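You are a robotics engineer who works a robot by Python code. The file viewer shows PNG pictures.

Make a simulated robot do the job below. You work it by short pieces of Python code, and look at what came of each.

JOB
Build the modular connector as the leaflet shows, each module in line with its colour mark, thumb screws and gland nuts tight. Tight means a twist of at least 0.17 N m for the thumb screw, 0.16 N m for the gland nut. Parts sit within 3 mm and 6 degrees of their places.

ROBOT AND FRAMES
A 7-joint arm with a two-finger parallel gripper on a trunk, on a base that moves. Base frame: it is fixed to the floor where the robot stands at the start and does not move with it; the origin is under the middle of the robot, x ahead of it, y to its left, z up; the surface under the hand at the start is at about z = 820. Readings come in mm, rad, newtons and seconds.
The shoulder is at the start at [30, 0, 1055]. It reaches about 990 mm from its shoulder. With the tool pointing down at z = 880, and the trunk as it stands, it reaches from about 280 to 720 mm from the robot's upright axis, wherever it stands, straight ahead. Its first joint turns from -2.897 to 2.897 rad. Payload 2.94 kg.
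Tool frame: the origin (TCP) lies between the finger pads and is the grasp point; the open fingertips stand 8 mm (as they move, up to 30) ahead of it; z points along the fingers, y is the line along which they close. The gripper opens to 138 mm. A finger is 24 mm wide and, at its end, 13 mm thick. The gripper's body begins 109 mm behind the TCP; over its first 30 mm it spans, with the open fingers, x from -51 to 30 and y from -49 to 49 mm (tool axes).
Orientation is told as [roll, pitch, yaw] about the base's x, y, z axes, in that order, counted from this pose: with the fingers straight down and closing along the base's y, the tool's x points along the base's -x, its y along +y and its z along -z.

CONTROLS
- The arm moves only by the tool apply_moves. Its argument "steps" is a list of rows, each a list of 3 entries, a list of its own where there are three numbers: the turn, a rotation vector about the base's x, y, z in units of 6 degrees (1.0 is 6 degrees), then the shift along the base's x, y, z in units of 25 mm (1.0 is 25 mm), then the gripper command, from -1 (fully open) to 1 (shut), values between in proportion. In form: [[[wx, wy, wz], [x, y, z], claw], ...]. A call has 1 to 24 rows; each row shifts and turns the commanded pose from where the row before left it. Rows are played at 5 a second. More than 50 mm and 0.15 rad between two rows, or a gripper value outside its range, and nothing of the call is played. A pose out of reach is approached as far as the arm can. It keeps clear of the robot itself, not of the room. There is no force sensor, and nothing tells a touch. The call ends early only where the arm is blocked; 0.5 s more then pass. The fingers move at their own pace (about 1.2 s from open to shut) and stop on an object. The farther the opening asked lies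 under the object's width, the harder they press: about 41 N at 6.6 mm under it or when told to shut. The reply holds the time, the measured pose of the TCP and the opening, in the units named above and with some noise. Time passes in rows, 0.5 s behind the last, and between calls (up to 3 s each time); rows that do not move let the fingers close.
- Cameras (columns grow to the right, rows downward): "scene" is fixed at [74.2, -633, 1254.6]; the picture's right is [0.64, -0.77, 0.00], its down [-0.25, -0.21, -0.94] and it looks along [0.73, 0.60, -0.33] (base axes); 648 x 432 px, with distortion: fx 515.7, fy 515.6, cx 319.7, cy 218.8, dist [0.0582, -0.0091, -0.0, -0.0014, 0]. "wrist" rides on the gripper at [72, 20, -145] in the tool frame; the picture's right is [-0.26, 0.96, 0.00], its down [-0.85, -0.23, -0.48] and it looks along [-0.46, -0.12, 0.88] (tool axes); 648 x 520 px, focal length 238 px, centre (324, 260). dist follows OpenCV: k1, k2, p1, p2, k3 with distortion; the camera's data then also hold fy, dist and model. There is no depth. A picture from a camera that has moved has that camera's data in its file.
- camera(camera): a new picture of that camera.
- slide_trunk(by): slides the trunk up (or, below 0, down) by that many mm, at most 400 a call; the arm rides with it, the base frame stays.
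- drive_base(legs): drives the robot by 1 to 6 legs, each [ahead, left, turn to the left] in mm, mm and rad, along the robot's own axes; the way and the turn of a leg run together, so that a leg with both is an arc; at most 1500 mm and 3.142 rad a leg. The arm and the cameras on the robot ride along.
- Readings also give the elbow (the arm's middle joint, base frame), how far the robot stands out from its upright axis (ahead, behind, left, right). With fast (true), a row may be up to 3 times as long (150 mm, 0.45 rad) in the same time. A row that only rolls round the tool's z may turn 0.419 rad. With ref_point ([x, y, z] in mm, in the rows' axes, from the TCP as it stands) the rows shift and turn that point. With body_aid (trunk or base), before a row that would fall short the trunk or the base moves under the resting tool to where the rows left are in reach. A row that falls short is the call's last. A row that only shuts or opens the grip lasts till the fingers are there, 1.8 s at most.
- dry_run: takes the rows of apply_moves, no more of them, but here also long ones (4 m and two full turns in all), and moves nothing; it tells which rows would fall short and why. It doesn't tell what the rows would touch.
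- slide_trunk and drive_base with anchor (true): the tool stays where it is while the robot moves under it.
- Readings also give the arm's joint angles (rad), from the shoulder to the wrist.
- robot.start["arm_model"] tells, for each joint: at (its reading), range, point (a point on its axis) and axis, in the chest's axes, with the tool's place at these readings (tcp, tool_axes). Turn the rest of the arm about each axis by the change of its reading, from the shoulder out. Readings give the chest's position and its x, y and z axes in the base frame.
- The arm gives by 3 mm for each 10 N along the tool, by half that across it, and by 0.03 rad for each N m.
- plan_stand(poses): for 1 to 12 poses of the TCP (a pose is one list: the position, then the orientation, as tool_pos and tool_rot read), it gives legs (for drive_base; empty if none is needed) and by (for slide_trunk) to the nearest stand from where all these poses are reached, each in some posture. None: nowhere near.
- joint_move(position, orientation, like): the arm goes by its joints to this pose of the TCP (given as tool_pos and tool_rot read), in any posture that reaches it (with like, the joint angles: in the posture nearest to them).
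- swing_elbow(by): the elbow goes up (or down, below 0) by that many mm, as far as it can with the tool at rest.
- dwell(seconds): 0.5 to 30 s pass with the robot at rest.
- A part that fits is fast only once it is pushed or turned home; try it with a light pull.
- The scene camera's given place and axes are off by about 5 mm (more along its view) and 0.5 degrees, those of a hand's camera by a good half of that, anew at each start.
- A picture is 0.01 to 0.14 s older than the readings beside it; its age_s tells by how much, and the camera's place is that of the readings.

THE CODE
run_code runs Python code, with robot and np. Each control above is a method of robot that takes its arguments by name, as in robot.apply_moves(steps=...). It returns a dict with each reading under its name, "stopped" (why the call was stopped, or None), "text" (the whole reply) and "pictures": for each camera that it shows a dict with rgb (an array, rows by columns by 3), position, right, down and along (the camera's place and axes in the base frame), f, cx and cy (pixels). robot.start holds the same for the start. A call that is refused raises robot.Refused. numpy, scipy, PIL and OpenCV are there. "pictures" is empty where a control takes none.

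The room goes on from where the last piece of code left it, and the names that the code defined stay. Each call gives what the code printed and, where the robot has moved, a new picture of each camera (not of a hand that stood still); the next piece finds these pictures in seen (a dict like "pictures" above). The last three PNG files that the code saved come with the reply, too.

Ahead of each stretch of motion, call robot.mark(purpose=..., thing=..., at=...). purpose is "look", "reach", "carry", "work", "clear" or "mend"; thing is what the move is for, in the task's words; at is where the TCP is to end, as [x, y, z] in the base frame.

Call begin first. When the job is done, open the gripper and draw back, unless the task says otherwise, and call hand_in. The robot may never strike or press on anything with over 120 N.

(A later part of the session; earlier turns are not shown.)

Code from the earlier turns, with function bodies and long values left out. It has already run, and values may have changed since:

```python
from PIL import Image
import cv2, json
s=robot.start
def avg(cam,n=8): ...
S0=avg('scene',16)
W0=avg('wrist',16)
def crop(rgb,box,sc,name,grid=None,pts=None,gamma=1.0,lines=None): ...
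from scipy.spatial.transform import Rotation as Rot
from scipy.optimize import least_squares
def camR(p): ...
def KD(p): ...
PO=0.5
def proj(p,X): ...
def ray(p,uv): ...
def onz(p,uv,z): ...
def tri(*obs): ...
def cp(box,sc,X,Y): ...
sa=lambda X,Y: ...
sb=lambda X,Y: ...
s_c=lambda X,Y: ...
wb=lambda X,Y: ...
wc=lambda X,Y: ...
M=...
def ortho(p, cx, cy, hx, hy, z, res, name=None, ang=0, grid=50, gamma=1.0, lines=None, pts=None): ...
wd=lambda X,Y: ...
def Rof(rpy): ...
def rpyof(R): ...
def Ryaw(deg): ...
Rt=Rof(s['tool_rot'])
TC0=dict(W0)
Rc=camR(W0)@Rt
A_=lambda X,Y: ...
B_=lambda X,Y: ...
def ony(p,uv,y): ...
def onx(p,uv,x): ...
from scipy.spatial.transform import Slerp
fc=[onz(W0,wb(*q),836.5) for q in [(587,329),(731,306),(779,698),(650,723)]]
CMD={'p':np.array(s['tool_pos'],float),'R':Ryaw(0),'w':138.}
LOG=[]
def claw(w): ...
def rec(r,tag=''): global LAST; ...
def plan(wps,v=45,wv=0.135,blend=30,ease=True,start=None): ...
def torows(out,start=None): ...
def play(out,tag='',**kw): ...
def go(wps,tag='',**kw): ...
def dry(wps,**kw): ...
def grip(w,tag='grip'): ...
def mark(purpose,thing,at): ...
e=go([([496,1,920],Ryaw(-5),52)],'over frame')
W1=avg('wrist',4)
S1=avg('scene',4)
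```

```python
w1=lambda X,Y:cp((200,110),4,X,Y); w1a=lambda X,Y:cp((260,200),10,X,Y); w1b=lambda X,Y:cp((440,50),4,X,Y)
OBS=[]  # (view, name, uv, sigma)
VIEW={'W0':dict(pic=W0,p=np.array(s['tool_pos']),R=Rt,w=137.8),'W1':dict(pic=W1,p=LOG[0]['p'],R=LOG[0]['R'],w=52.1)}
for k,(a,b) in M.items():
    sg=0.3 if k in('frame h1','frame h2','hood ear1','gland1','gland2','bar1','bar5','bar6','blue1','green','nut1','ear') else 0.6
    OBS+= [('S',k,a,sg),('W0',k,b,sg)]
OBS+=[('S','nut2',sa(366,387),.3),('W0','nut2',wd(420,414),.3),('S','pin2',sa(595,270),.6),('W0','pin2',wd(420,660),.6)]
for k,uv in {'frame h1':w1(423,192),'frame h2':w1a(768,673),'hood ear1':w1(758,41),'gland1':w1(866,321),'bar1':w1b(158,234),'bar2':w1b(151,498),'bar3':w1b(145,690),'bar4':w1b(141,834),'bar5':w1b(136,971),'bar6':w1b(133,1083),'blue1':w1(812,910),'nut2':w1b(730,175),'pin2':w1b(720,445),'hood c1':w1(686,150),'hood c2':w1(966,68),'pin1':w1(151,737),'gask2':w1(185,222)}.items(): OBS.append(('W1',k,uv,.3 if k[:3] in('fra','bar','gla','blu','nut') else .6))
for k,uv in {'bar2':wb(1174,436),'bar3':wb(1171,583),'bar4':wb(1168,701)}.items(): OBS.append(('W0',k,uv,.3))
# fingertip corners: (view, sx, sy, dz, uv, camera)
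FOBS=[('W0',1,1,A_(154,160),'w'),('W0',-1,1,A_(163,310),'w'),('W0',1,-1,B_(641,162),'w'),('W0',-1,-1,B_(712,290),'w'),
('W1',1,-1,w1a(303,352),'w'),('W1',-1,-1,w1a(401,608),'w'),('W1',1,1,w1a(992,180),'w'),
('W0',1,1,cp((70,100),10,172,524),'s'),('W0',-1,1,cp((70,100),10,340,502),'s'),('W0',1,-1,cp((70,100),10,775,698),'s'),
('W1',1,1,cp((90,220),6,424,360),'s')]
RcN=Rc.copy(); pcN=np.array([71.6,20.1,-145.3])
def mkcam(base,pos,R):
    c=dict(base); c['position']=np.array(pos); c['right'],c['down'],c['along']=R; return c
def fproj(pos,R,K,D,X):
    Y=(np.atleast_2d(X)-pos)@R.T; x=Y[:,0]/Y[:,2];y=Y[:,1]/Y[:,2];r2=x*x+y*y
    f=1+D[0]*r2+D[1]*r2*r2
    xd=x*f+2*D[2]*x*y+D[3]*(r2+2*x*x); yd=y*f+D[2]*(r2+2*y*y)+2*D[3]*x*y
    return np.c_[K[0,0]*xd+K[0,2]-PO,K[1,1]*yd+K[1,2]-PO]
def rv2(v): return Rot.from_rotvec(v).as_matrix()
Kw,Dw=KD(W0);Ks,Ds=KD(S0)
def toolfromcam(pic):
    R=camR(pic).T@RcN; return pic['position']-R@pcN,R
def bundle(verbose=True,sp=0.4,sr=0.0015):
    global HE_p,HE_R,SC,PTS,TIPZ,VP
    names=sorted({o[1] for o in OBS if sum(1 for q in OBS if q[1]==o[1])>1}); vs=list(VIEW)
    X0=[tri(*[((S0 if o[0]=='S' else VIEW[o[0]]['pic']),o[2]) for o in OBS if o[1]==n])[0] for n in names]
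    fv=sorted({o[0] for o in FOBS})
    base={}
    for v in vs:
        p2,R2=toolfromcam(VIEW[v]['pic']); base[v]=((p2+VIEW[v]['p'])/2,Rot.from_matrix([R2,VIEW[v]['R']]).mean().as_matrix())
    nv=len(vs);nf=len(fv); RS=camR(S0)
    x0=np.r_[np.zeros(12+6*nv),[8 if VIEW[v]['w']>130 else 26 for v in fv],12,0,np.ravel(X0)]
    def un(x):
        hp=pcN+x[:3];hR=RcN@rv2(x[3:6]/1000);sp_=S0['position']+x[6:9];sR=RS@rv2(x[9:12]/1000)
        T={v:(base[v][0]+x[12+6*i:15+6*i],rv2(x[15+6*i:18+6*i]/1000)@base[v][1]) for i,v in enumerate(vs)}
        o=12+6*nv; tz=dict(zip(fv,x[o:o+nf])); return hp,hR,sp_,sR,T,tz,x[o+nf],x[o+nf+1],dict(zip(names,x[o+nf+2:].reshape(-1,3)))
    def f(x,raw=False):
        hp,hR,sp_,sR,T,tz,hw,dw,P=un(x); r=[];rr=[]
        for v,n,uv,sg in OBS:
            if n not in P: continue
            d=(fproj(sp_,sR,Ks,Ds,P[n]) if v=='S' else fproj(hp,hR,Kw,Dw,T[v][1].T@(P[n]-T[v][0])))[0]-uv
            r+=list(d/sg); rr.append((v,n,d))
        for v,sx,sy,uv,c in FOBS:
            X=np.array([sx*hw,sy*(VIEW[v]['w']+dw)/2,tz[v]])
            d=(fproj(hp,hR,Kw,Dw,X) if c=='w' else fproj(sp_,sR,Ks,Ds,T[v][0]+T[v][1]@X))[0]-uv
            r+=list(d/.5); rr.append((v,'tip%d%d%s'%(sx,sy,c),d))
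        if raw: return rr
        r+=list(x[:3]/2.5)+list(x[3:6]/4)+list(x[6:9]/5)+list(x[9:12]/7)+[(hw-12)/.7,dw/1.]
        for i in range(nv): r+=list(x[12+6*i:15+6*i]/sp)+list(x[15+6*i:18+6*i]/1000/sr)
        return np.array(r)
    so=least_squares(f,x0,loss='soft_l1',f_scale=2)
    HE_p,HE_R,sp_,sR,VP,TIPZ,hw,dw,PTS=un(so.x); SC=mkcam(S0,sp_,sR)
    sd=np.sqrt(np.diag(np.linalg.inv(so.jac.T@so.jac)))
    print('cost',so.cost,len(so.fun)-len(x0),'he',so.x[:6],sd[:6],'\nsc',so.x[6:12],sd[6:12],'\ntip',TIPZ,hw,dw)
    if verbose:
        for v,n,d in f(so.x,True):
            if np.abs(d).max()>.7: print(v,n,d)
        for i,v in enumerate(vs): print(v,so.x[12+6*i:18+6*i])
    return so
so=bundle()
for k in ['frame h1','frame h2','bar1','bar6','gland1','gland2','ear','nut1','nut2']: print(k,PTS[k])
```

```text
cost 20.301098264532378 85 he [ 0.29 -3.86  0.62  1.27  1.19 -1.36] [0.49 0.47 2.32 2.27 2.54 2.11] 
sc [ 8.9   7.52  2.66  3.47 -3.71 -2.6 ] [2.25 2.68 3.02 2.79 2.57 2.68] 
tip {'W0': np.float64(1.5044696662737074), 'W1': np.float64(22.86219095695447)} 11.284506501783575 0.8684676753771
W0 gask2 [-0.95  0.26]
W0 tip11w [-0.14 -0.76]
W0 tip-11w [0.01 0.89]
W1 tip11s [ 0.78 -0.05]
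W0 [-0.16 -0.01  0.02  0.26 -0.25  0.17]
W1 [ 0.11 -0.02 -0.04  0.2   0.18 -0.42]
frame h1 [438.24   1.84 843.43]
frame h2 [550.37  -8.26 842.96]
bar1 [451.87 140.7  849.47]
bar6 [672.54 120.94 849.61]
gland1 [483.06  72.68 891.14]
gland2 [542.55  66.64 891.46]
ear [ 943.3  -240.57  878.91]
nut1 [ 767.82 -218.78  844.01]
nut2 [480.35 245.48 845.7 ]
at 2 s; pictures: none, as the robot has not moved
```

```python
import inspect
from scipy.ndimage import map_coordinates, gaussian_filter
pcN=np.array([71.6,20.1,-141.0])   # prior centre: fingertips at the stated 8 mm
pcG=np.array([71.6,20.1,-145.3])
def toolfromcam(pic):
    R=camR(pic).T@RcN; return pic['position']-R@pcG,R
so=bundle()
def wcam(pic,p,R): return mkcam(pic,p+R@HE_p,HE_R@R.T)
def fused(e,pic=None):
    pic=pic or e['pics']['wrist']; p2,R2=toolfromcam(pic)
    return (p2+e['p'])/2,Rot.from_matrix([R2,e['R']]).mean().as_matrix()
def scam(pic): 
    c=dict(SC); c['rgb']=pic['rgb']; return c
def tcam(pic): return mkcam(pic,HE_p,HE_R)
def seg(a,b,step=1.5,trim=1.0):
    a=np.array(a,float);b=np.array(b,float);L=np.linalg.norm(b-a);n=max(2,int((L-2*trim)/step)+1)
    return a,b,n,trim
def L3(a,b,n=12,tr=.08):
    t=np.linspace(tr,1-tr,n)[:,None]; a=np.array(a,float);b=np.array(b,float); return a+(b-a)*t
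def C3(c,r,a0=0,a1=360,n=24,R=np.eye(3)):
    t=np.radians(np.linspace(a0,a1,n,endpoint=(a1-a0)<360)); return np.array(c,float)+np.c_[r*np.cos(t),r*np.sin(t),0*t]@R.T
def P2(c,X): K,D=KD(c); return fproj(c['position'],camR(c),K,D,X)
def edgefit(cams,model,x0,prior,searches=(3,2,1.5,1.2),thr=3,show=None,gam=.7,sc=6,pad=12,gamma=.8,verbose=True):
    # model(x,i)-> list of point arrays for camera i ; prior: sigma per parameter
    x0=np.array(x0,float);x=x0.copy();prior=np.array(prior,float)
    ims=[gaussian_filter(255*(c['rgb']/255.)**gam,(.5,.5,0)) for c in cams]
    for sr in searches:
        T=[]
        for i,c in enumerate(cams):
            Ls=model(x,i); 
            if not Ls: T.append(None); continue
            U=[P2(c,L) for L in Ls]
            N=[]
            for u in U:
                t=np.gradient(u,axis=0);t/=np.linalg.norm(t,axis=1)[:,None]+1e-9;N.append(np.c_[-t[:,1],t[:,0]])
            U=np.vstack(U);N=np.vstack(N)
            o=np.arange(-sr-.5,sr+.51,.125)
            Q=U[:,None]+N[:,None]*o[None,:,None]
            pr=np.stack([map_coordinates(ims[i][...,k],[Q[...,1],Q[...,0]],order=3,mode='nearest') for k in range(3)],-1)
            g=np.linalg.norm(pr[:,8:]-pr[:,:-8],axis=-1); oo=o[4:-4]
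            loc=np.zeros_like(g,bool); loc[:,1:-1]=(g[:,1:-1]>=g[:,:-2])&(g[:,1:-1]>=g[:,2:])
            sco=np.where(loc,g*np.exp(-.5*(oo/(sr*.9))**2),0); j=sco.argmax(1); ii=np.arange(len(j)); ok=(sco[ii,j]>0)&(g[ii,j]>thr)
            jj=np.clip(j,1,g.shape[1]-2); a,b,cc=g[ii,jj-1],g[ii,jj],g[ii,jj+1]; dd=np.clip((a-cc)/(2*(a-2*b+cc)-1e-9),-.5,.5)
            T.append((U+N*(oo[jj]+dd*.125)[:,None],N,ok*np.minimum(1,g[ii,j]/12)))
        def f(y):
            r=[]
            for i,c in enumerate(cams):
                if T[i] is None: continue
                U=P2(c,np.vstack(model(y,i))); r.append(((U-T[i][0])*T[i][1]).sum(1)*T[i][2]/.3)
            return np.concatenate(r+[(y-x0)/prior])
        so=least_squares(f,x,loss='soft_l1',f_scale=1.,x_scale=np.minimum(prior,1)); x=so.x
    sd=np.sqrt(np.diag(np.linalg.inv(so.jac.T@so.jac+1e-9*np.eye(len(x)))))
    if verbose: print('fit',x,'sd',sd,'rms px',(.3*np.sqrt(np.mean(so.fun[:-len(x)]**2))).round(2))
    if show:
        outs=[]
        for i,c in enumerate(cams):
            if T[i] is None: continue
            U=[P2(c,L) for L in model(x,i)];A=np.vstack(U); lo=A.min(0)-pad;hi=A.max(0)+pad
            k=int(max(2,min(sc*2,900/(hi-lo).max())))
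            outs.append(crop(c,(lo[0],lo[1],hi[0],hi[1]),k,None,10,lines=U,gamma=gamma))
        side(outs,show)
    return x
def side(outs,name):
    im=Image.new('RGB',(sum(o.width for o in outs),max(o.height for o in outs)));X=0
    for o in outs: im.paste(o,(X,0));X+=o.width
    im.save(name)
def Tz(x,y,z,a):
    c,s_=np.cos(np.radians(a)),np.sin(np.radians(a)); R=np.array([[c,-s_,0],[s_,c,0],[0,0,1]])
    return lambda P:np.array(P,float)@R.T+np.array([x,y,z])
def rect(a,b,z=0,n=12,which='0123'):
    C=[(a,b,z),(-a,b,z),(-a,-b,z),(a,-b,z)]   # 0:+y side 1:-x end 2:-y side 3:+x end
    return [L3(C[int(i)],C[(int(i)+1)%4],n*2 if i in '02' else n) for i in which]
cW0=wcam(W0,*VP['W0']);cW1=wcam(W1,*VP['W1'])
def mframe(x,i):
    T=Tz(*x[:4]); L=rect(x[4],x[5]) if i<2 else rect(x[4],x[5],which='01')+rect(x[4],x[5],-x[8],which='12')
    if i<2: L+=[C3([x[6],0,0],x[7]),C3([-x[6],0,0],x[7])]
    return [T(l) for l in L]
c0=(PTS['frame h1']+PTS['frame h2'])/2
xf=edgefit([cW0,cW1,SC],mframe,[*c0,-5.1,62,20.5,56.3,2.8,10],[3,3,2,3,3,3,3,1,3],show='a.png')
print(HE_p,PTS['ear'],PTS['plate1'],PTS['ring1'])
```

```text
cost 20.108013308832646 85 he [ 0.25 -3.82 -0.07  1.02  1.09 -1.33] [0.49 0.47 2.29 2.27 2.54 2.11] 
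sc [ 8.85  7.64 -0.17  4.21 -4.19 -2.41] [2.25 2.68 2.95 2.77 2.56 2.68] 
tip {'W0': np.float64(5.03714040996798), 'W1': np.float64(26.40658473042415)} 11.280208851085781 0.816800127488694
W0 gask2 [-0.94  0.25]
W0 tip11w [-0.12 -0.74]
W0 tip-11w [0.02 0.91]
W1 tip11s [ 0.77 -0.07]
W0 [-0.16  0.    0.06  0.25 -0.22  0.22]
W1 [ 0.11 -0.04 -0.06  0.12  0.2  -0.43]
fit [494.43  -3.22 839.41  -5.08  61.85  20.6   56.17   2.83  10.48] sd [0.06 0.04 0.12 0.05 0.07 0.04 0.08 0.05 0.19] rms px 0.27
[  71.85   16.28 -141.07] [ 943.58 -240.68  875.18] [ 880.19 -244.13  830.03] [809.48 -74.08 828.51]
at 2 s; pictures: a.png
```

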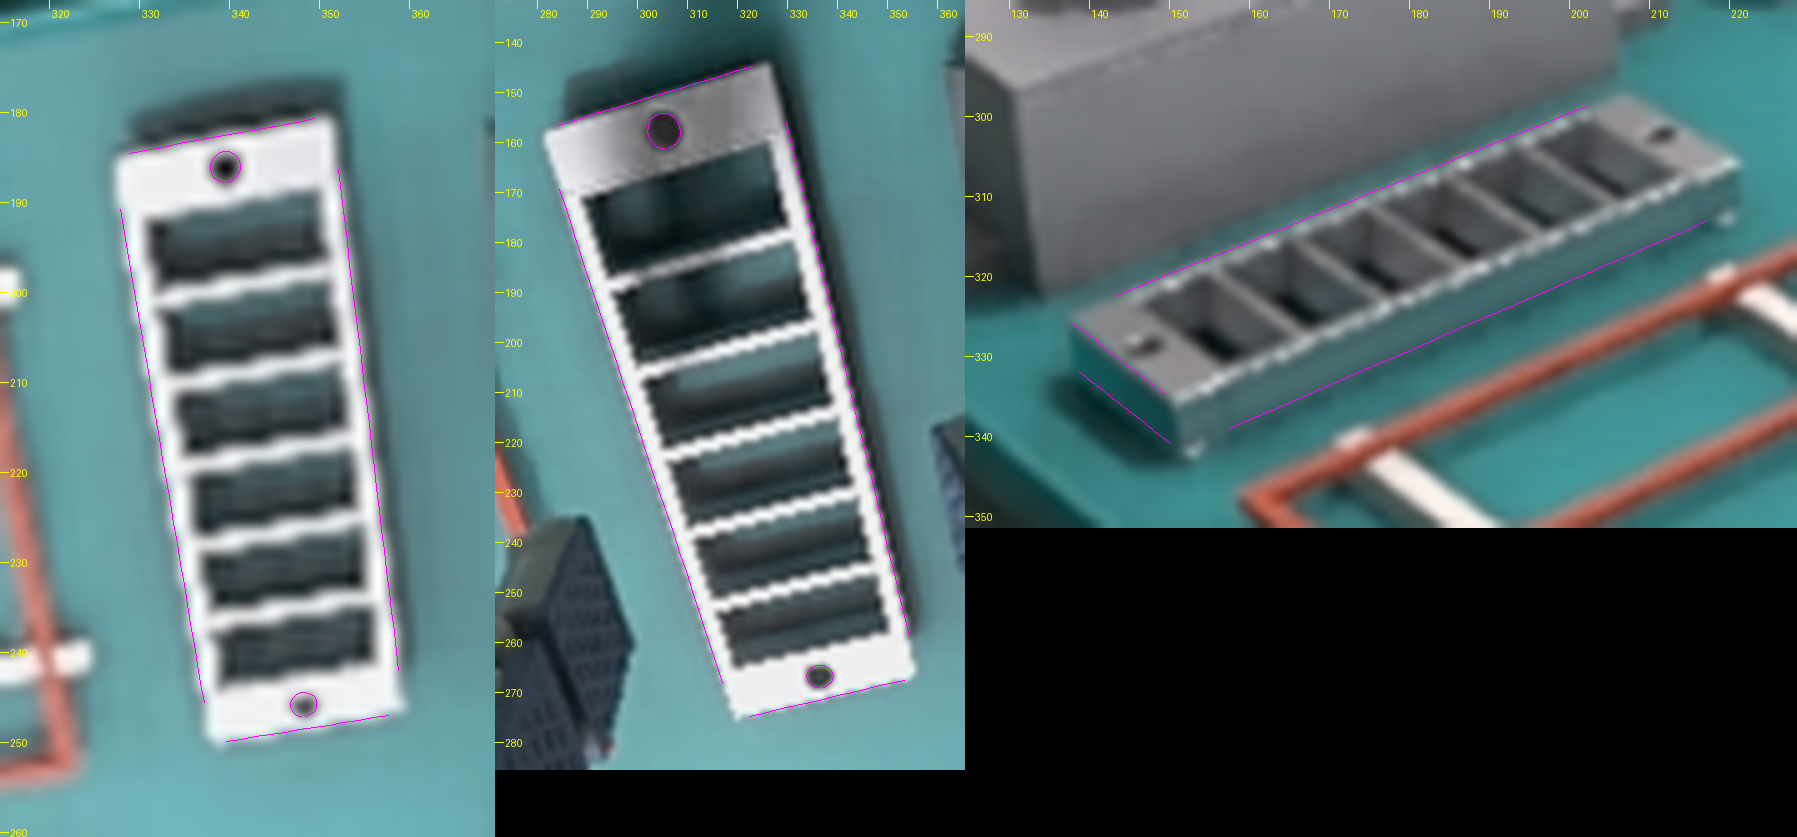

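```python
mark('reach','frame',[494.6,-3.4,861])
e=go([([495.2,-3.5,885],Ryaw(-5.1),49,25),([495.2,-3.5,861],None,49,14)],'at frame')
W2=avg('wrist',4);S2=avg('scene',4)
print(e['R'].T@(W2['position']-e['p']))
crop(W2,(230,120,450,340),5,'a.png',20,gamma=.7)
crop(S2,(120,260,260,370),8,'b.png',20,gamma=.7)
```

```text
[1] at frame t=3.3 pos=[494.3  -3.6 862. ] rpy=[ 0.1  0.2 -5.1] w=48.8 err=[-0.9 -0.1  1. ] rerr(mrad)=[2. 3. 0.] q=[-0.13  0.48 -0.17  1.89  0.11  0.79 -0.01] 
[  70.88   19.1  -144.15]
at 3 s; pictures: scene, wrist, a.png, b.png
```

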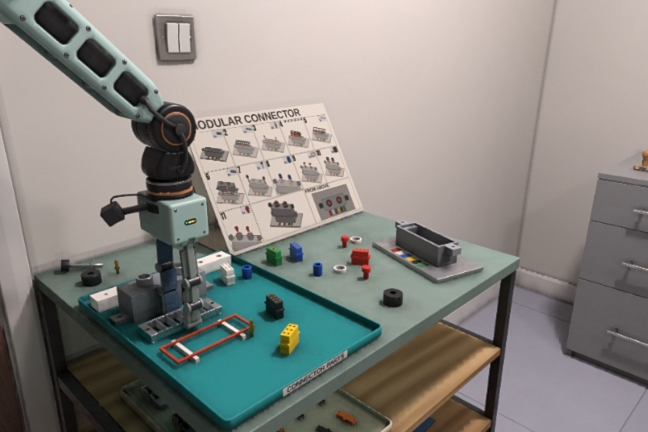

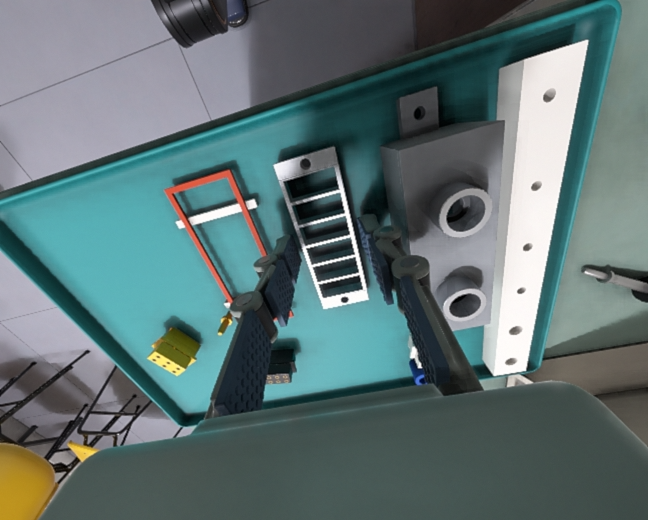

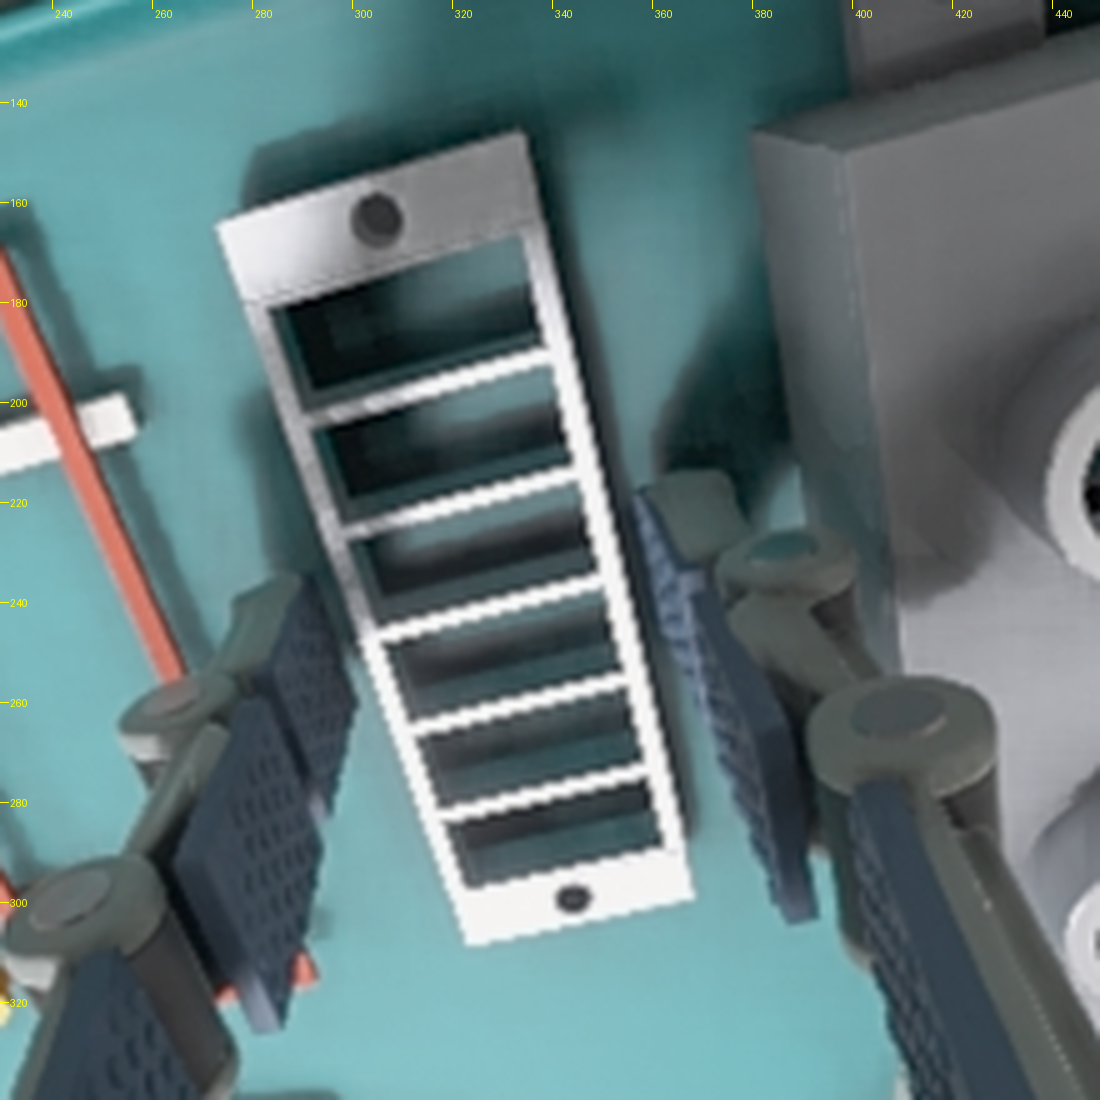

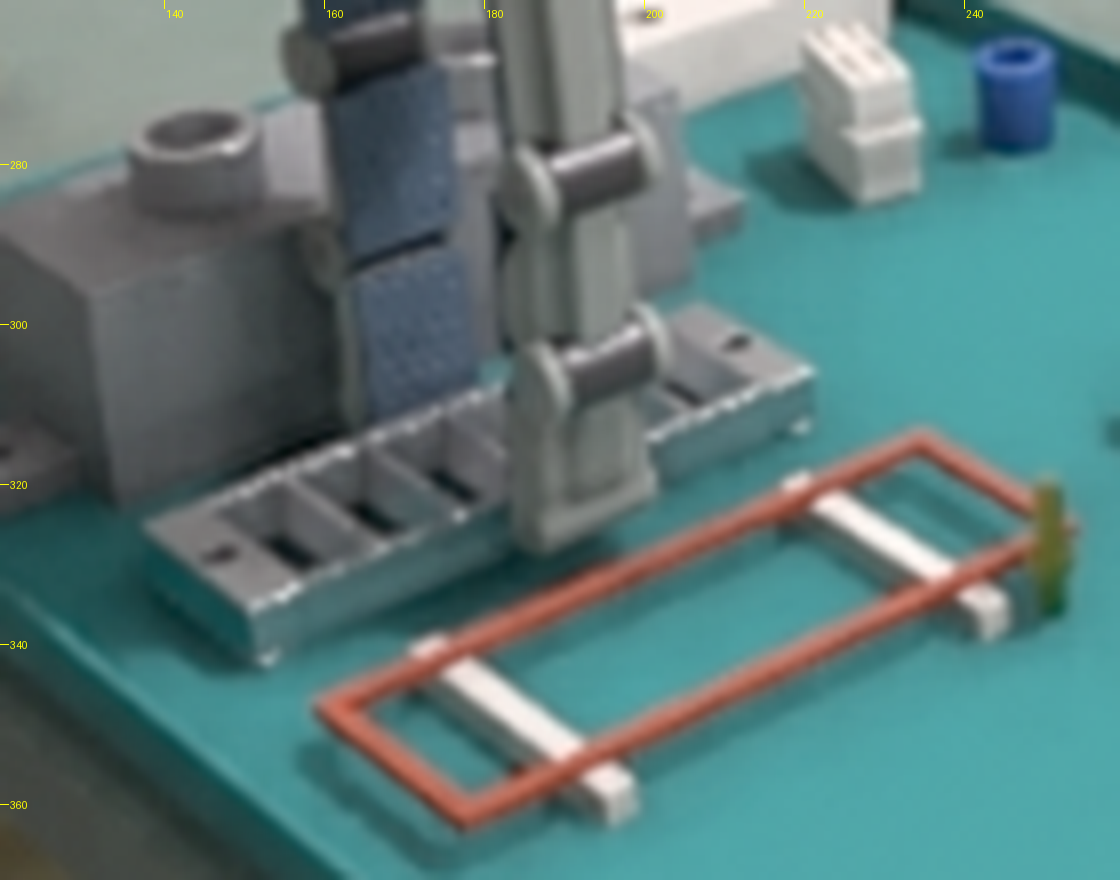

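```python
w2=lambda X,Y:cp((230,120),5,X,Y)
def blob(pic,uv,r=5,dark=True):
    g=pic['rgb'].astype(float).mean(2); c=np.array(uv,float)
    for _ in range(4):
        yy,xx=np.mgrid[int(c[1])-r-2:int(c[1])+r+3,int(c[0])-r-2:int(c[0])+r+3]
        d=np.hypot(xx-c[0],yy-c[1]); v=g[yy,xx]*(1 if dark else -1)
        bg=np.median(v[(d>r-.5)&(d<r+1)]); lo=v[d<r].min()
        w=np.clip(((bg-v)/(bg-lo+1e-6)-.15)/.35,0,1)*(d<r); c=np.array([(w*xx).sum(),(w*yy).sum()])/w.sum()
    return c
def addview(name,e,pic): VIEW[name]=dict(pic=pic,p=e['p'],R=e['R'],w=e['w'])
addview('W2',e,W2)
for k,uv,r_ in [('frame h1',w2(377,220),7),('frame h2',w2(573,898),6),('hood ear1',(419,113),9),('bar1',(549,95),10),('bar2',(536,186),8),('bar3',(527,247),7),('bar4',(521,290),6),('bar5',(515,330),8),('bar6',(511,361),8)]:
    b=blob(W2,uv,r_); OBS.append(('W2',k,b,.3)); 
OBS+=[('W2','hood c1',w2(840,152),.6)]
FOBS+=[('W2',1,-1,w2(310,573),'w'),('W2',-1,-1,w2(357,702),'w'),('W2',1,1,w2(634,490),'w')]
so=bundle()
print(e['pics']['wrist']['position'],W2['position'],e['p'],toolfromcam(W2)[0],VP['W2'][0])
def mframe_t(x,i):
    R=rv2(np.radians(x[3:6])); L=rect(61.6,20.4)+[C3([56.17,0,0],2.83),C3([-56.17,0,0],2.83)]
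    return [l@R.T+x[:3] for l in L]
xt=edgefit([tcam(W2)],mframe_t,[0,0,22.5,0,0,0],[3,3,3,1,1,2],show='a.png')
```

```text
cost 25.844382592455517 110 he [ 0.22 -3.51  0.01 -0.25  0.66 -1.75] [0.44 0.42 2.28 2.02 2.2  2.08] 
sc [ 8.92  7.84  0.06  5.14 -3.96 -2.58] [2.09 2.45 2.86 2.57 2.19 2.57] 
tip {'W0': np.float64(5.266130679521984), 'W1': np.float64(26.63480338670988), 'W2': np.float64(26.818399114821567)} 11.350191984462326 0.987995891342514
W0 gask2 [-0.97  0.26]
W1 hood c1 [-1.18 -0.28]
W0 tip11w [-0.19 -0.85]
W0 tip-11w [-0.01  0.99]
W1 tip11s [ 0.73 -0.03]
W0 [-0.17 -0.02  0.06  0.1  -0.42  0.41]
W1 [ 0.03 -0.36 -0.06 -0.21  0.01 -0.21]
W2 [ 0.1   0.33 -0.    0.24  0.5  -0.44]
Traceback (most recent call last):
  File "code15", line 18, in <module>
    print(e['pics']['wrist']['position'],W2['position'],e['p'],toolfromcam(W2)[0],VP['W2'][0])
          ~~~~~~~~~^^^^^^^^^
KeyError: 'wrist'
at 3 s; pictures: none, as the robot has not moved
```

```python
print(W2['position'],e['p'],toolfromcam(W2)[0],VP['W2'][0])
def mframe_t(x,i):
    R=rv2(np.radians(x[3:6])); L=rect(61.6,20.4)+[C3([56.17,0,0],2.83),C3([-56.17,0,0],2.83)]
    return [l@R.T+x[:3] for l in L]
xt=edgefit([tcam(W2)],mframe_t,[0,0,22.5,0,0,0],[3,3,3,1,1,2],show='a.png')
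```

```text
[ 425.8   21.4 1006.4] [494.3  -3.6 862. ] [494.77  -4.53 860.75] [494.63  -3.73 861.37]
fit [ 0.66  0.24 22.03  0.63  0.04  0.14] sd [0.06 0.04 0.28 0.56 0.24 0.05] rms px 0.33
at 3 s; pictures: a.png
```

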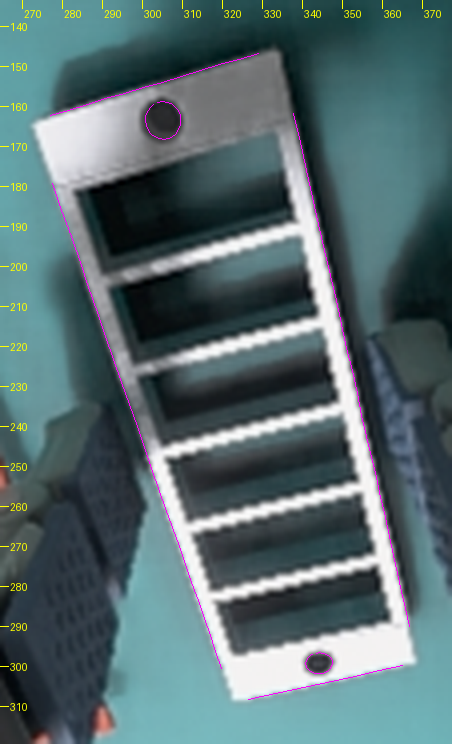

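```python
mark('reach','frame',CMD['p'])
e=grip(30)
mark('carry','frame',CMD['p']+[0,0,110])
r=robot.slide_trunk(by=110); CMD['p']=CMD['p']+[0,0,110]; e=rec(r,'lift'); print(r['text'])
W3=avg('wrist',4)
xt=edgefit([tcam(W3)],mframe_t,xt,[3,3,3,1,1,2],show='a.png')
cW0=wcam(W0,*VP['W0'])
for uv in [(192,187.5),(262,341),(285,405),(565,113)]: print(onz(cW0,uv,823))
print(onz(SC,(519,257),823),onz(SC,(34,277),823))
```

```text
[2] grip t=4.0 pos=[494.3  -3.5 862.1] rpy=[ 0.1  0.2 -5.1] w=40.7 err=[-0.9  0.   1.1] rerr(mrad)=[2. 3. 0.] q=[-0.13  0.48 -0.17  1.89  0.11  0.79 -0.02] 
[3] lift t=5.9 pos=[493.7  -4.1 970.6] rpy=[ 0.1  0.2 -5.1] w=40.7 err=[-1.5 -0.6 -0.4] rerr(mrad)=[2. 3. 0.] q=[-0.13  0.48 -0.18  1.89  0.12  0.78 -0.02] 
clock: 5.9
tool_pos: [493.7, -4.1, 970.6]
tool_rot: [0.002, 0.003, -0.089]
width: 40.7
joint angles: [-0.134, 0.483, -0.176, 1.888, 0.119, 0.782, -0.019]
elbow: [224.5, 18.2, 1467.6]
trunk travel left (down, up): [-385.0, 69.0]
robot x, y, heading: [0.8, -2.9, 0.001]
stands out: [547.0, 283.0, 283.0, 283.0]
chest position: [0.4, 0.9, 1165.9]
chest axes: [[1.0, 0.0, -0.0001], [0.0, 1.0, 0.0], [0.0001, 0.0, 1.0]]
fit [ 0.25  0.02 23.02  0.44 -0.3  -0.  ] sd [0.07 0.04 0.28 0.57 0.25 0.06] rms px 0.45
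[ 375.89 -247.85  823.  ]
[ 757.67 -273.5   823.  ]
[1029.68 -310.27  823.  ]
[427.08 358.76 823.  ]
[1094.54 -317.37  823.  ] [423.69 345.26 823.  ]
at 6 s; pictures: scene, wrist, a.png
```

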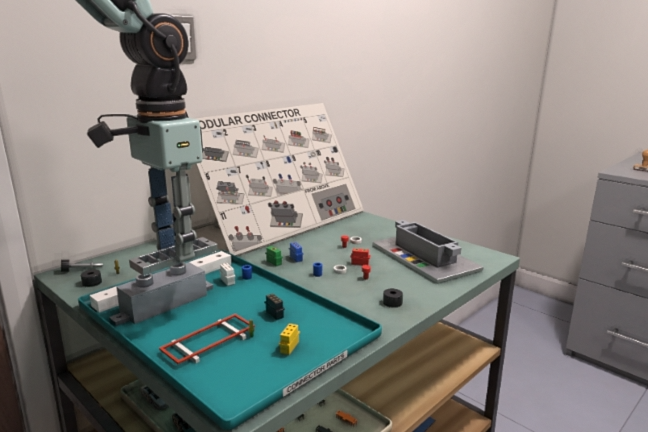

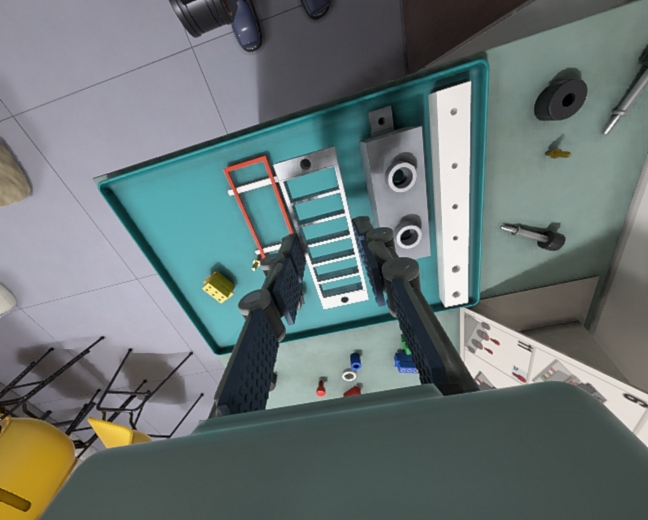

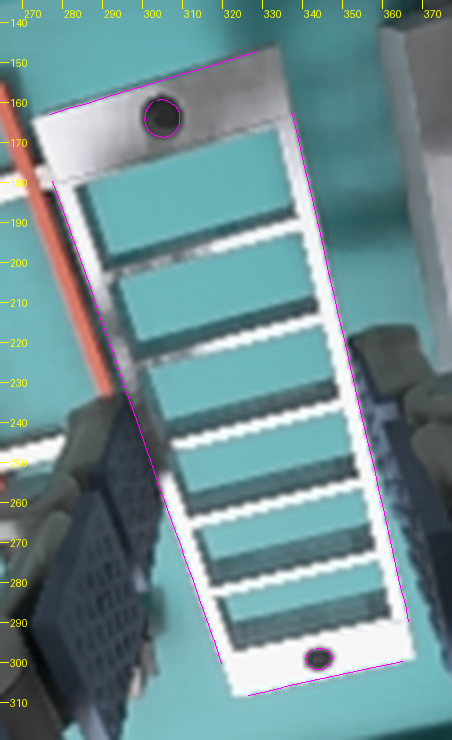

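```python
addview('W3',e,W3)
def autoadd(name,keys,r_mm={}):
    v=VIEW[name]; p,R=fused(dict(p=v['p'],R=v['R']),v['pic']); c=wcam(v['pic'],p,R)
    for k,rad in keys.items():
        uv=P2(c,PTS[k])[0]; rp=rad*238/np.linalg.norm(PTS[k]-c['position'])
        b=blob(v['pic'],uv,int(np.ceil(rp*1.15+1.5))); print(k,(b-uv).round(2),end='; ')
        if np.linalg.norm(b-uv)<2.5: OBS.append((name,k,b,.3))
    print()
autoadd('W3',{'hood ear1':3.5,'bar1':3,'bar2':3,'bar3':3,'bar4':3,'bar5':4.5,'bar6':4.5,'nut2':6})
def leg_to(a,b):
    th=b[2]-a[2]; c,s_=np.cos(a[2]),np.sin(a[2]); t=np.array([[c,s_],[-s_,c]])@(np.array(b[:2])-a[:2])
    if abs(th)<1e-6: return [t[0],t[1],0.]
    V=np.array([[np.sin(th),-(1-np.cos(th))],[1-np.cos(th),np.sin(th)]])/th
    u=np.linalg.solve(V,t); return [float(u[0]),float(u[1]),float(th)]
def sim(a,legs):
    a=np.array(a,float);P=[]
    for l in legs:
        for i in range(100):
            h=a[2]+l[2]/200;c,s_=np.cos(h),np.sin(h); a=a+[(c*l[0]-s_*l[1])/100,(s_*l[0]+c*l[1])/100,l[2]/100];P.append(a.copy())
    return np.array(P)
TAB=np.array([[375,-249],[1095,-319],[1153,290],[433,360]],float)
def clear(P):
    return min(-cv2.pointPolygonTest(TAB.astype(np.float32),(float(p[0]),float(p[1])),True) for p in P)
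a0=np.array([0,0,0.]);a1=np.array([330,-605,1.2]);a2=np.array([600,-585,1.2])
legs=[leg_to(a0,a1),leg_to(a1,a2)];P=sim(a0,legs);print(legs,P[-1],clear(P[:100]),clear(P[100:]))
mark('carry','frame',[783,-126,970])
r=robot.drive_base(legs=legs); print(r['text'])
```

```text
hood ear1 [-0.25  0.12]; bar1 [-0.44  0.05]; bar2 [-0.39 -0.07]; bar3 [-0.41 -0.24]; bar4 [-0.45 -0.21]; bar5 [-0.31 -0.01]; bar6 [-0.28 -0.14]; nut2 [-0.63 -0.05]; 
[[-73.58420247853572, -728.5956287893509, 1.2], [np.float64(116.4773754280464), np.float64(-244.4033981216176), 0.0]] [ 600.  -585.     1.2] 311.71739997778326 312.654257368883
clock: 15.1
tool_pos: [776.9, -118.2, 971.1]
tool_rot: [-0.001, -0.002, 1.117]
width: 40.7
joint angles: [-0.138, 0.48, -0.178, 1.892, 0.115, 0.777, -0.016]
elbow: [658.5, -360.3, 1466.4]
trunk travel left (down, up): [-385.0, 69.0]
robot x, y, heading: [598.6, -578.3, 1.203]
stands out: [547.0, 283.0, 283.0, 283.0]
chest position: [594.7, -577.9, 1164.5]
chest axes: [[0.3589, 0.9334, 0.0001], [-0.9334, 0.3589, -0.0002], [-0.0002, 0.0, 1.0]]
cut short: leg 1
at 15 s; pictures: scene, wrist
```

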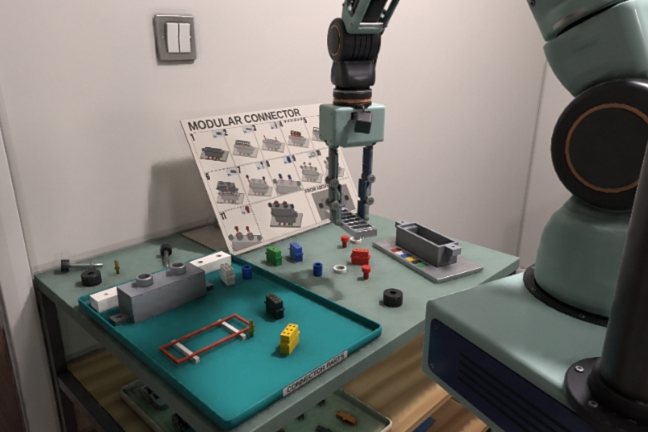

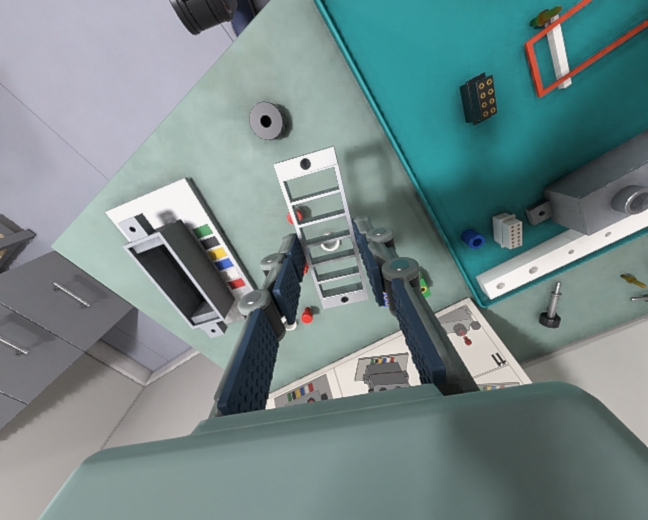

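```python
CMD['p']=np.array([777.2,-117.3,970.6]); CMD['R']=Ryaw(-5.1+np.degrees(1.2045))
e=rec(r,'drive'); W4=avg('wrist',6); addview('W4',e,W4)
print(toolfromcam(W4)[0],np.degrees(rpyof(toolfromcam(W4)[1])))
autoadd('W4',{'bar3':3,'bar4':3,'bar5':4.5,'bar6':4.5,'nut1':6,'ear':3,'blue1':4})
c=wcam(W4,*fused(e,W4))
crop(W4,(95,165,275,350),7,'a.png',10,gamma=.7,pts=P2(c,np.array(list(PTS.values()))))
crop(W4,(440,0,648,340),4,'b.png',20,gamma=.7,pts=P2(c,np.array(list(PTS.values()))))
crop(W4,(260,290,540,410),5,'c.png',20)
```

```text
[4] drive t=15.1 pos=[ 776.9 -118.2  971.1] rpy=[-0.1 -0.1 64. ] w=40.7 err=[-0.3 -0.9  0.5] rerr(mrad)=[ 1. -2.  2.] q=[-0.14  0.48 -0.18  1.89  0.12  0.78 -0.02] 
[ 776.85 -118.49  971.3 ] [-0.11 -0.13 63.99]
bar3 [-0.27  0.15]; bar4 [-0.42  0.12]; bar5 [-0.65  0.35]; bar6 [-0.58  0.3 ]; nut1 [-0.66  0.4 ]; ear [0.44 0.51]; blue1 [-0.9   0.51];
at 15 s; pictures: a.png, b.png, c.png
```

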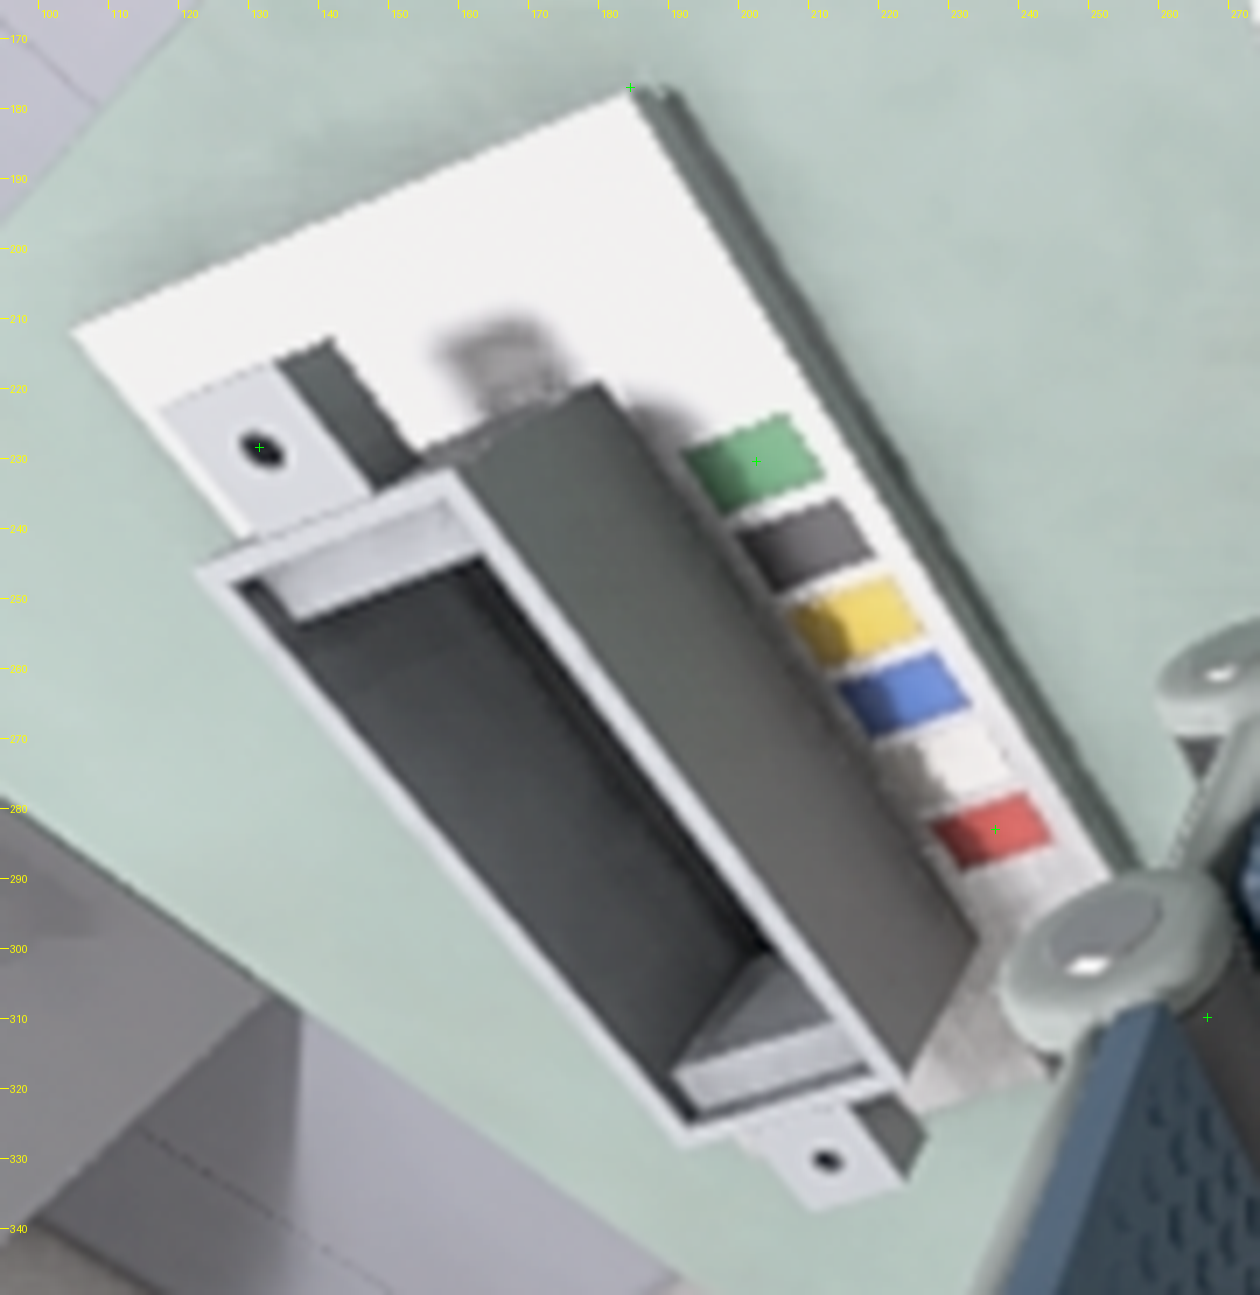

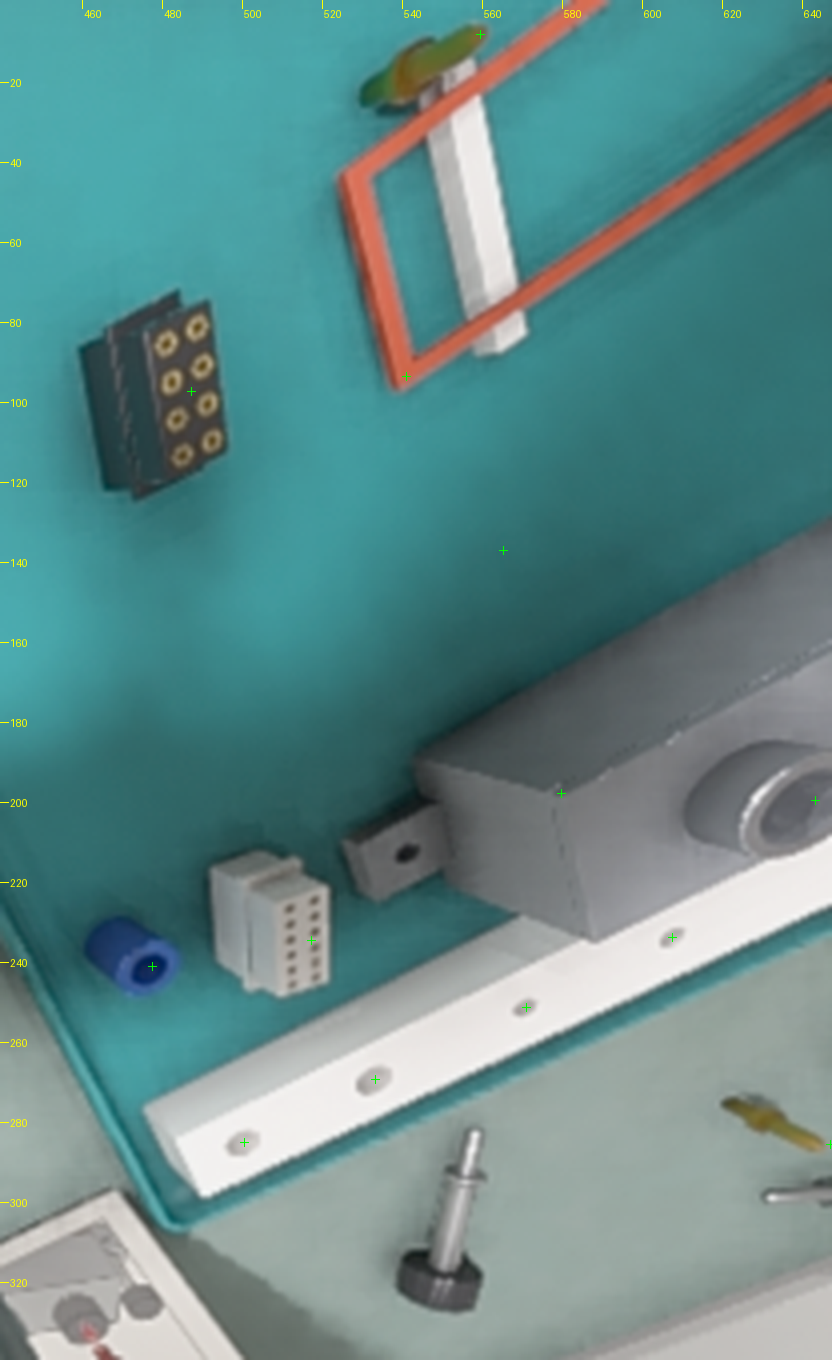

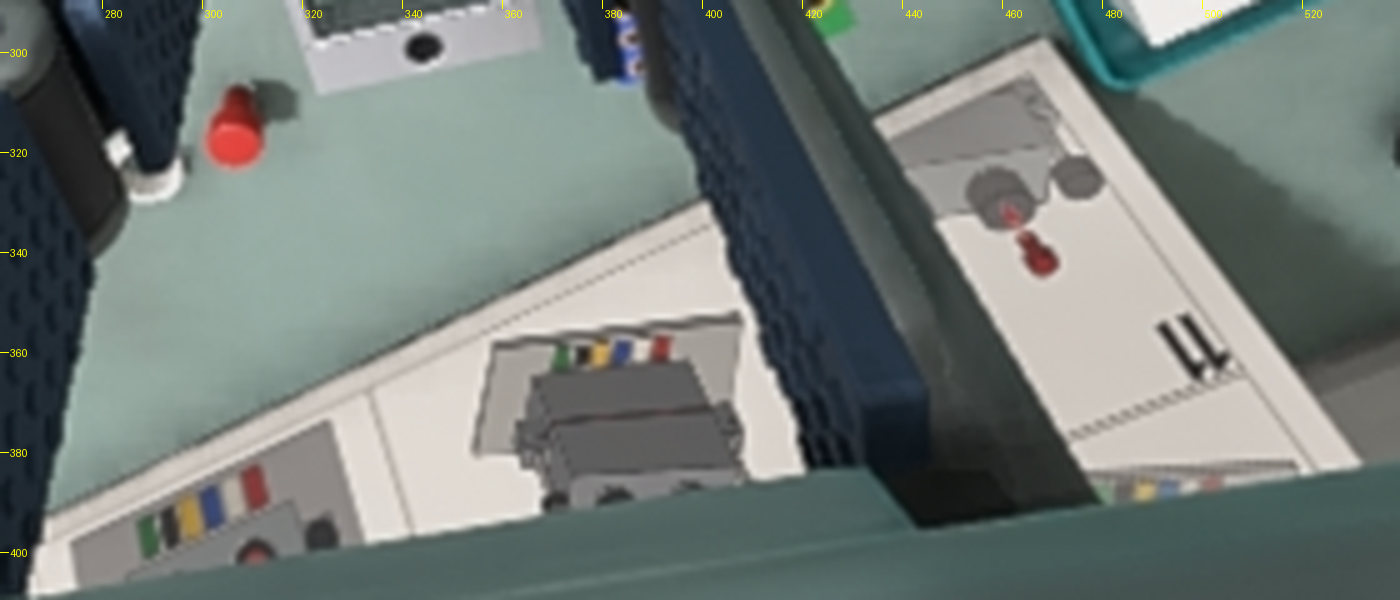

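```python
w4=lambda X,Y:cp((95,165),7,X,Y); w4b=lambda X,Y:cp((440,0),4,X,Y)
OBS+=[('W4','ear2',blob(W4,w4(828,1160),4),.3),('S','ear2',s_c(661,136),.4),('W4','plate1',w4(630,90),.6),('W4','plate3',w4(68,332),.6),('S','plate3',s_c(1308,499),.6),
('W4','mgreen',w4(754,464),.6),('W4','mred',w4(993,831),.6),('W4','black',w4b(188,392),.5),('W4','white',w4b(303,940),.6),('W4','hood c3',w4b(557,797),.6),('W4','gask3',w4b(402,376),.6),('W4','pin1',w4b(479,34),.6),
('W4','plug2',cp((260,290),5,235,141),.6),('W4','hood ear2',w4b(408,853),.3)]
so=bundle()
cW4=wcam(W4,*VP['W4']); cW0=wcam(W0,*VP['W0'])
print(PTS['ear'],PTS['ear2'],np.linalg.norm(PTS['ear']-PTS['ear2']))
c0=(PTS['ear']+PTS['ear2'])/2; d=PTS['ear2']-PTS['ear']; a=np.degrees(np.arctan2(d[1],d[0]))
# housing: x,y,z,yaw, outer a,b, inner a,b, ear hole x, hole r, ledge x, ledge depth, ear dz
def mh(x,i):
    T=Tz(*x[:4])
    L=rect(x[4],x[5],which='02')+rect(x[6],x[7],which='023' if i==0 else '23')
    if i==0:
        L+=[C3([x[8],0,x[12]],x[9],n=12),C3([-x[8],0,x[12]],x[9],n=12),L3([x[10],-15,-x[11]],[x[10],15,-x[11]]),L3([-x[10],-12,-x[11]],[-x[10],15,-x[11]]),L3([x[6],-18,-x[11]],[x[6],15,-x[11]]),
            L3([-x[4],13,0],[-x[4],23,0],4),L3([-x[4],-13,0],[-x[4],-23,0],4),L3([x[4],13,0],[x[4],23,0],4),L3([x[4],-13,0],[x[4],-23,0],4),L3([-x[6],-19,0],[-x[6],-14,0],3)]
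    return [T(l) for l in L]
xh=edgefit([cW4,SC],mh,[*c0,a,66.5,25,62.5,21.3,83.5,2.7,53,5,0],[3,3,2,3,3,3,3,3,3,1,3,3,1],show='a.png')
```

```text
cost 29.12165447706644 160 he [ 0.25 -3.48  0.11 -0.37  0.28 -1.46] [0.41 0.36 2.27 1.73 1.65 1.49] 
sc [ 8.68  6.67  0.49  5.21 -4.79 -2.75] [1.39 1.75 2.73 2.23 1.79 1.85] 
tip {'W0': np.float64(5.492310514333503), 'W1': np.float64(27.01774412022379), 'W2': np.float64(27.169157179803772)} 11.358437903678498 1.0733237583533057
W0 gask2 [-1.02  0.25]
W1 hood c1 [-1.15 -0.26]
W0 tip11w [-0.22 -0.76]
W0 tip-11w [-0.05  1.08]
W0 [-0.1  -0.08  0.12  0.19 -0.29  0.54]
W1 [ 0.03 -0.39 -0.14 -0.43 -0.01 -0.08]
W2 [ 0.09  0.29 -0.17 -0.03  0.63 -0.37]
W3 [ 0.07  0.14  0.15  0.53 -0.28 -0.09]
W4 [-0.13 -0.01  0.03 -0.11 -0.09 -0.09]
[ 944.4  -240.87  874.15] [1002.   -95.3  873.3] 156.5521251953135
fit [ 975.47 -167.96  871.31   68.72   66.86   25.21   62.5    20.69   86.37    4.45   52.09    5.73   -0.55] sd [0.25 0.08 0.23 0.08 0.17 0.07 0.12 0.08 0.21 0.14 0.11 0.24 0.35] rms px 0.33
at 15 s; pictures: a.png
```

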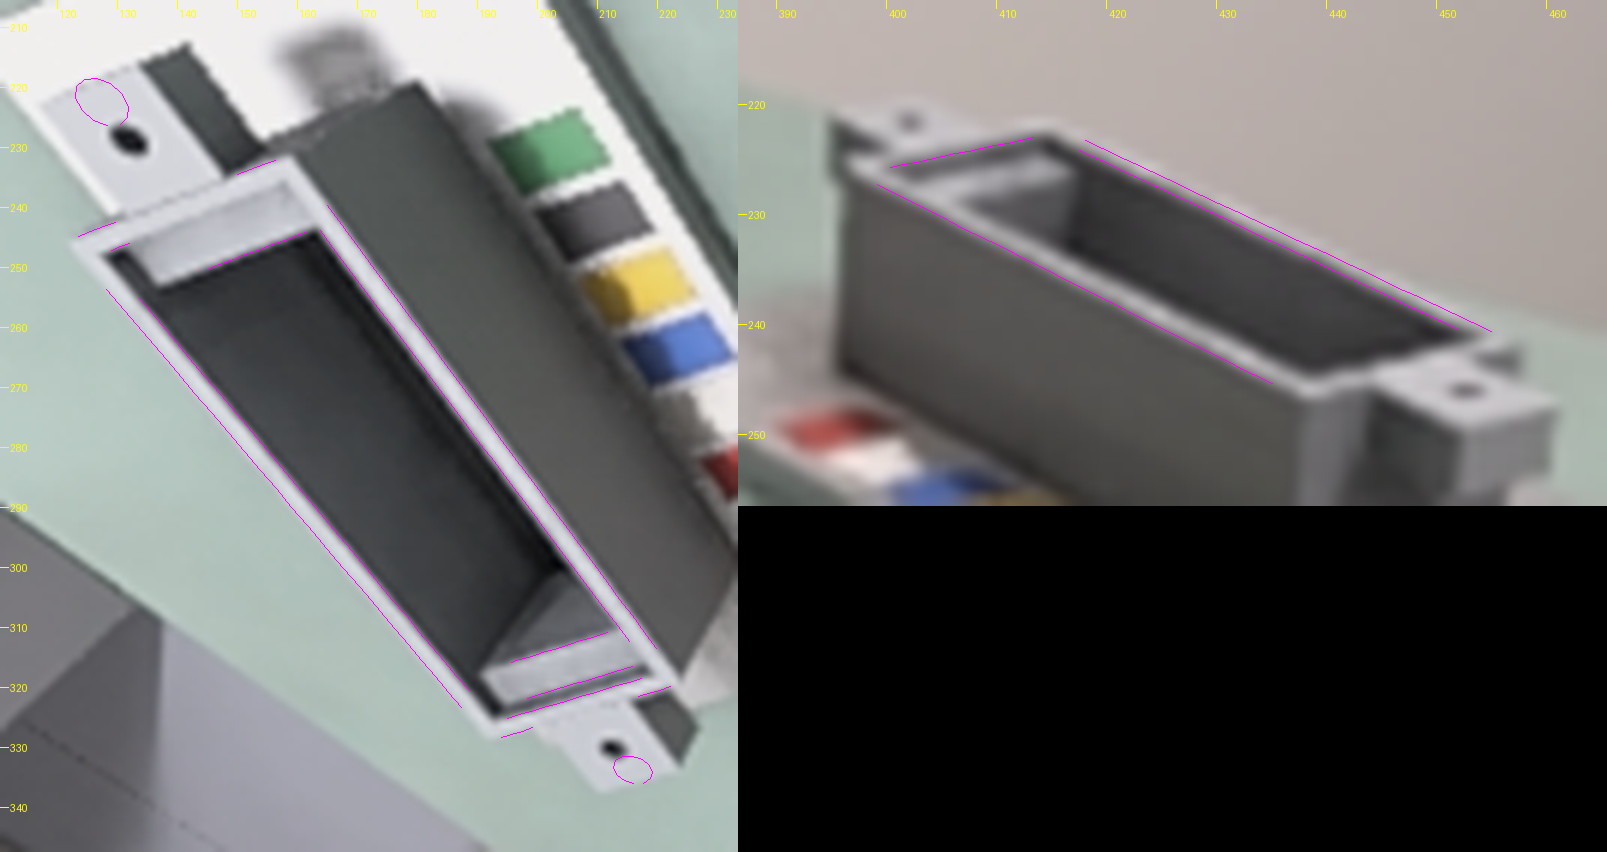

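```python
xh=edgefit([cW4,SC],mh,[*c0,68.6,66.5,25,62.5,21,78.3,2.7,52,5.5,0],[3,3,2,3,3,3,3,3,3,1,3,3,1],searches=(2,1.5,1.2),show='a.png')
dry([([973.5,-168,935],Ryaw(68.6),None)])
```

```text
fit [ 975.48 -167.96  871.31   68.76   66.86   25.21   62.51   20.69   78.91    2.63   52.09    5.73    0.05] sd [0.25 0.07 0.23 0.07 0.17 0.07 0.12 0.08 0.15 0.09 0.1  0.23 0.15] rms px 0.32
7 every row is in reach
at 15 s; pictures: scene, wrist, a.png
```

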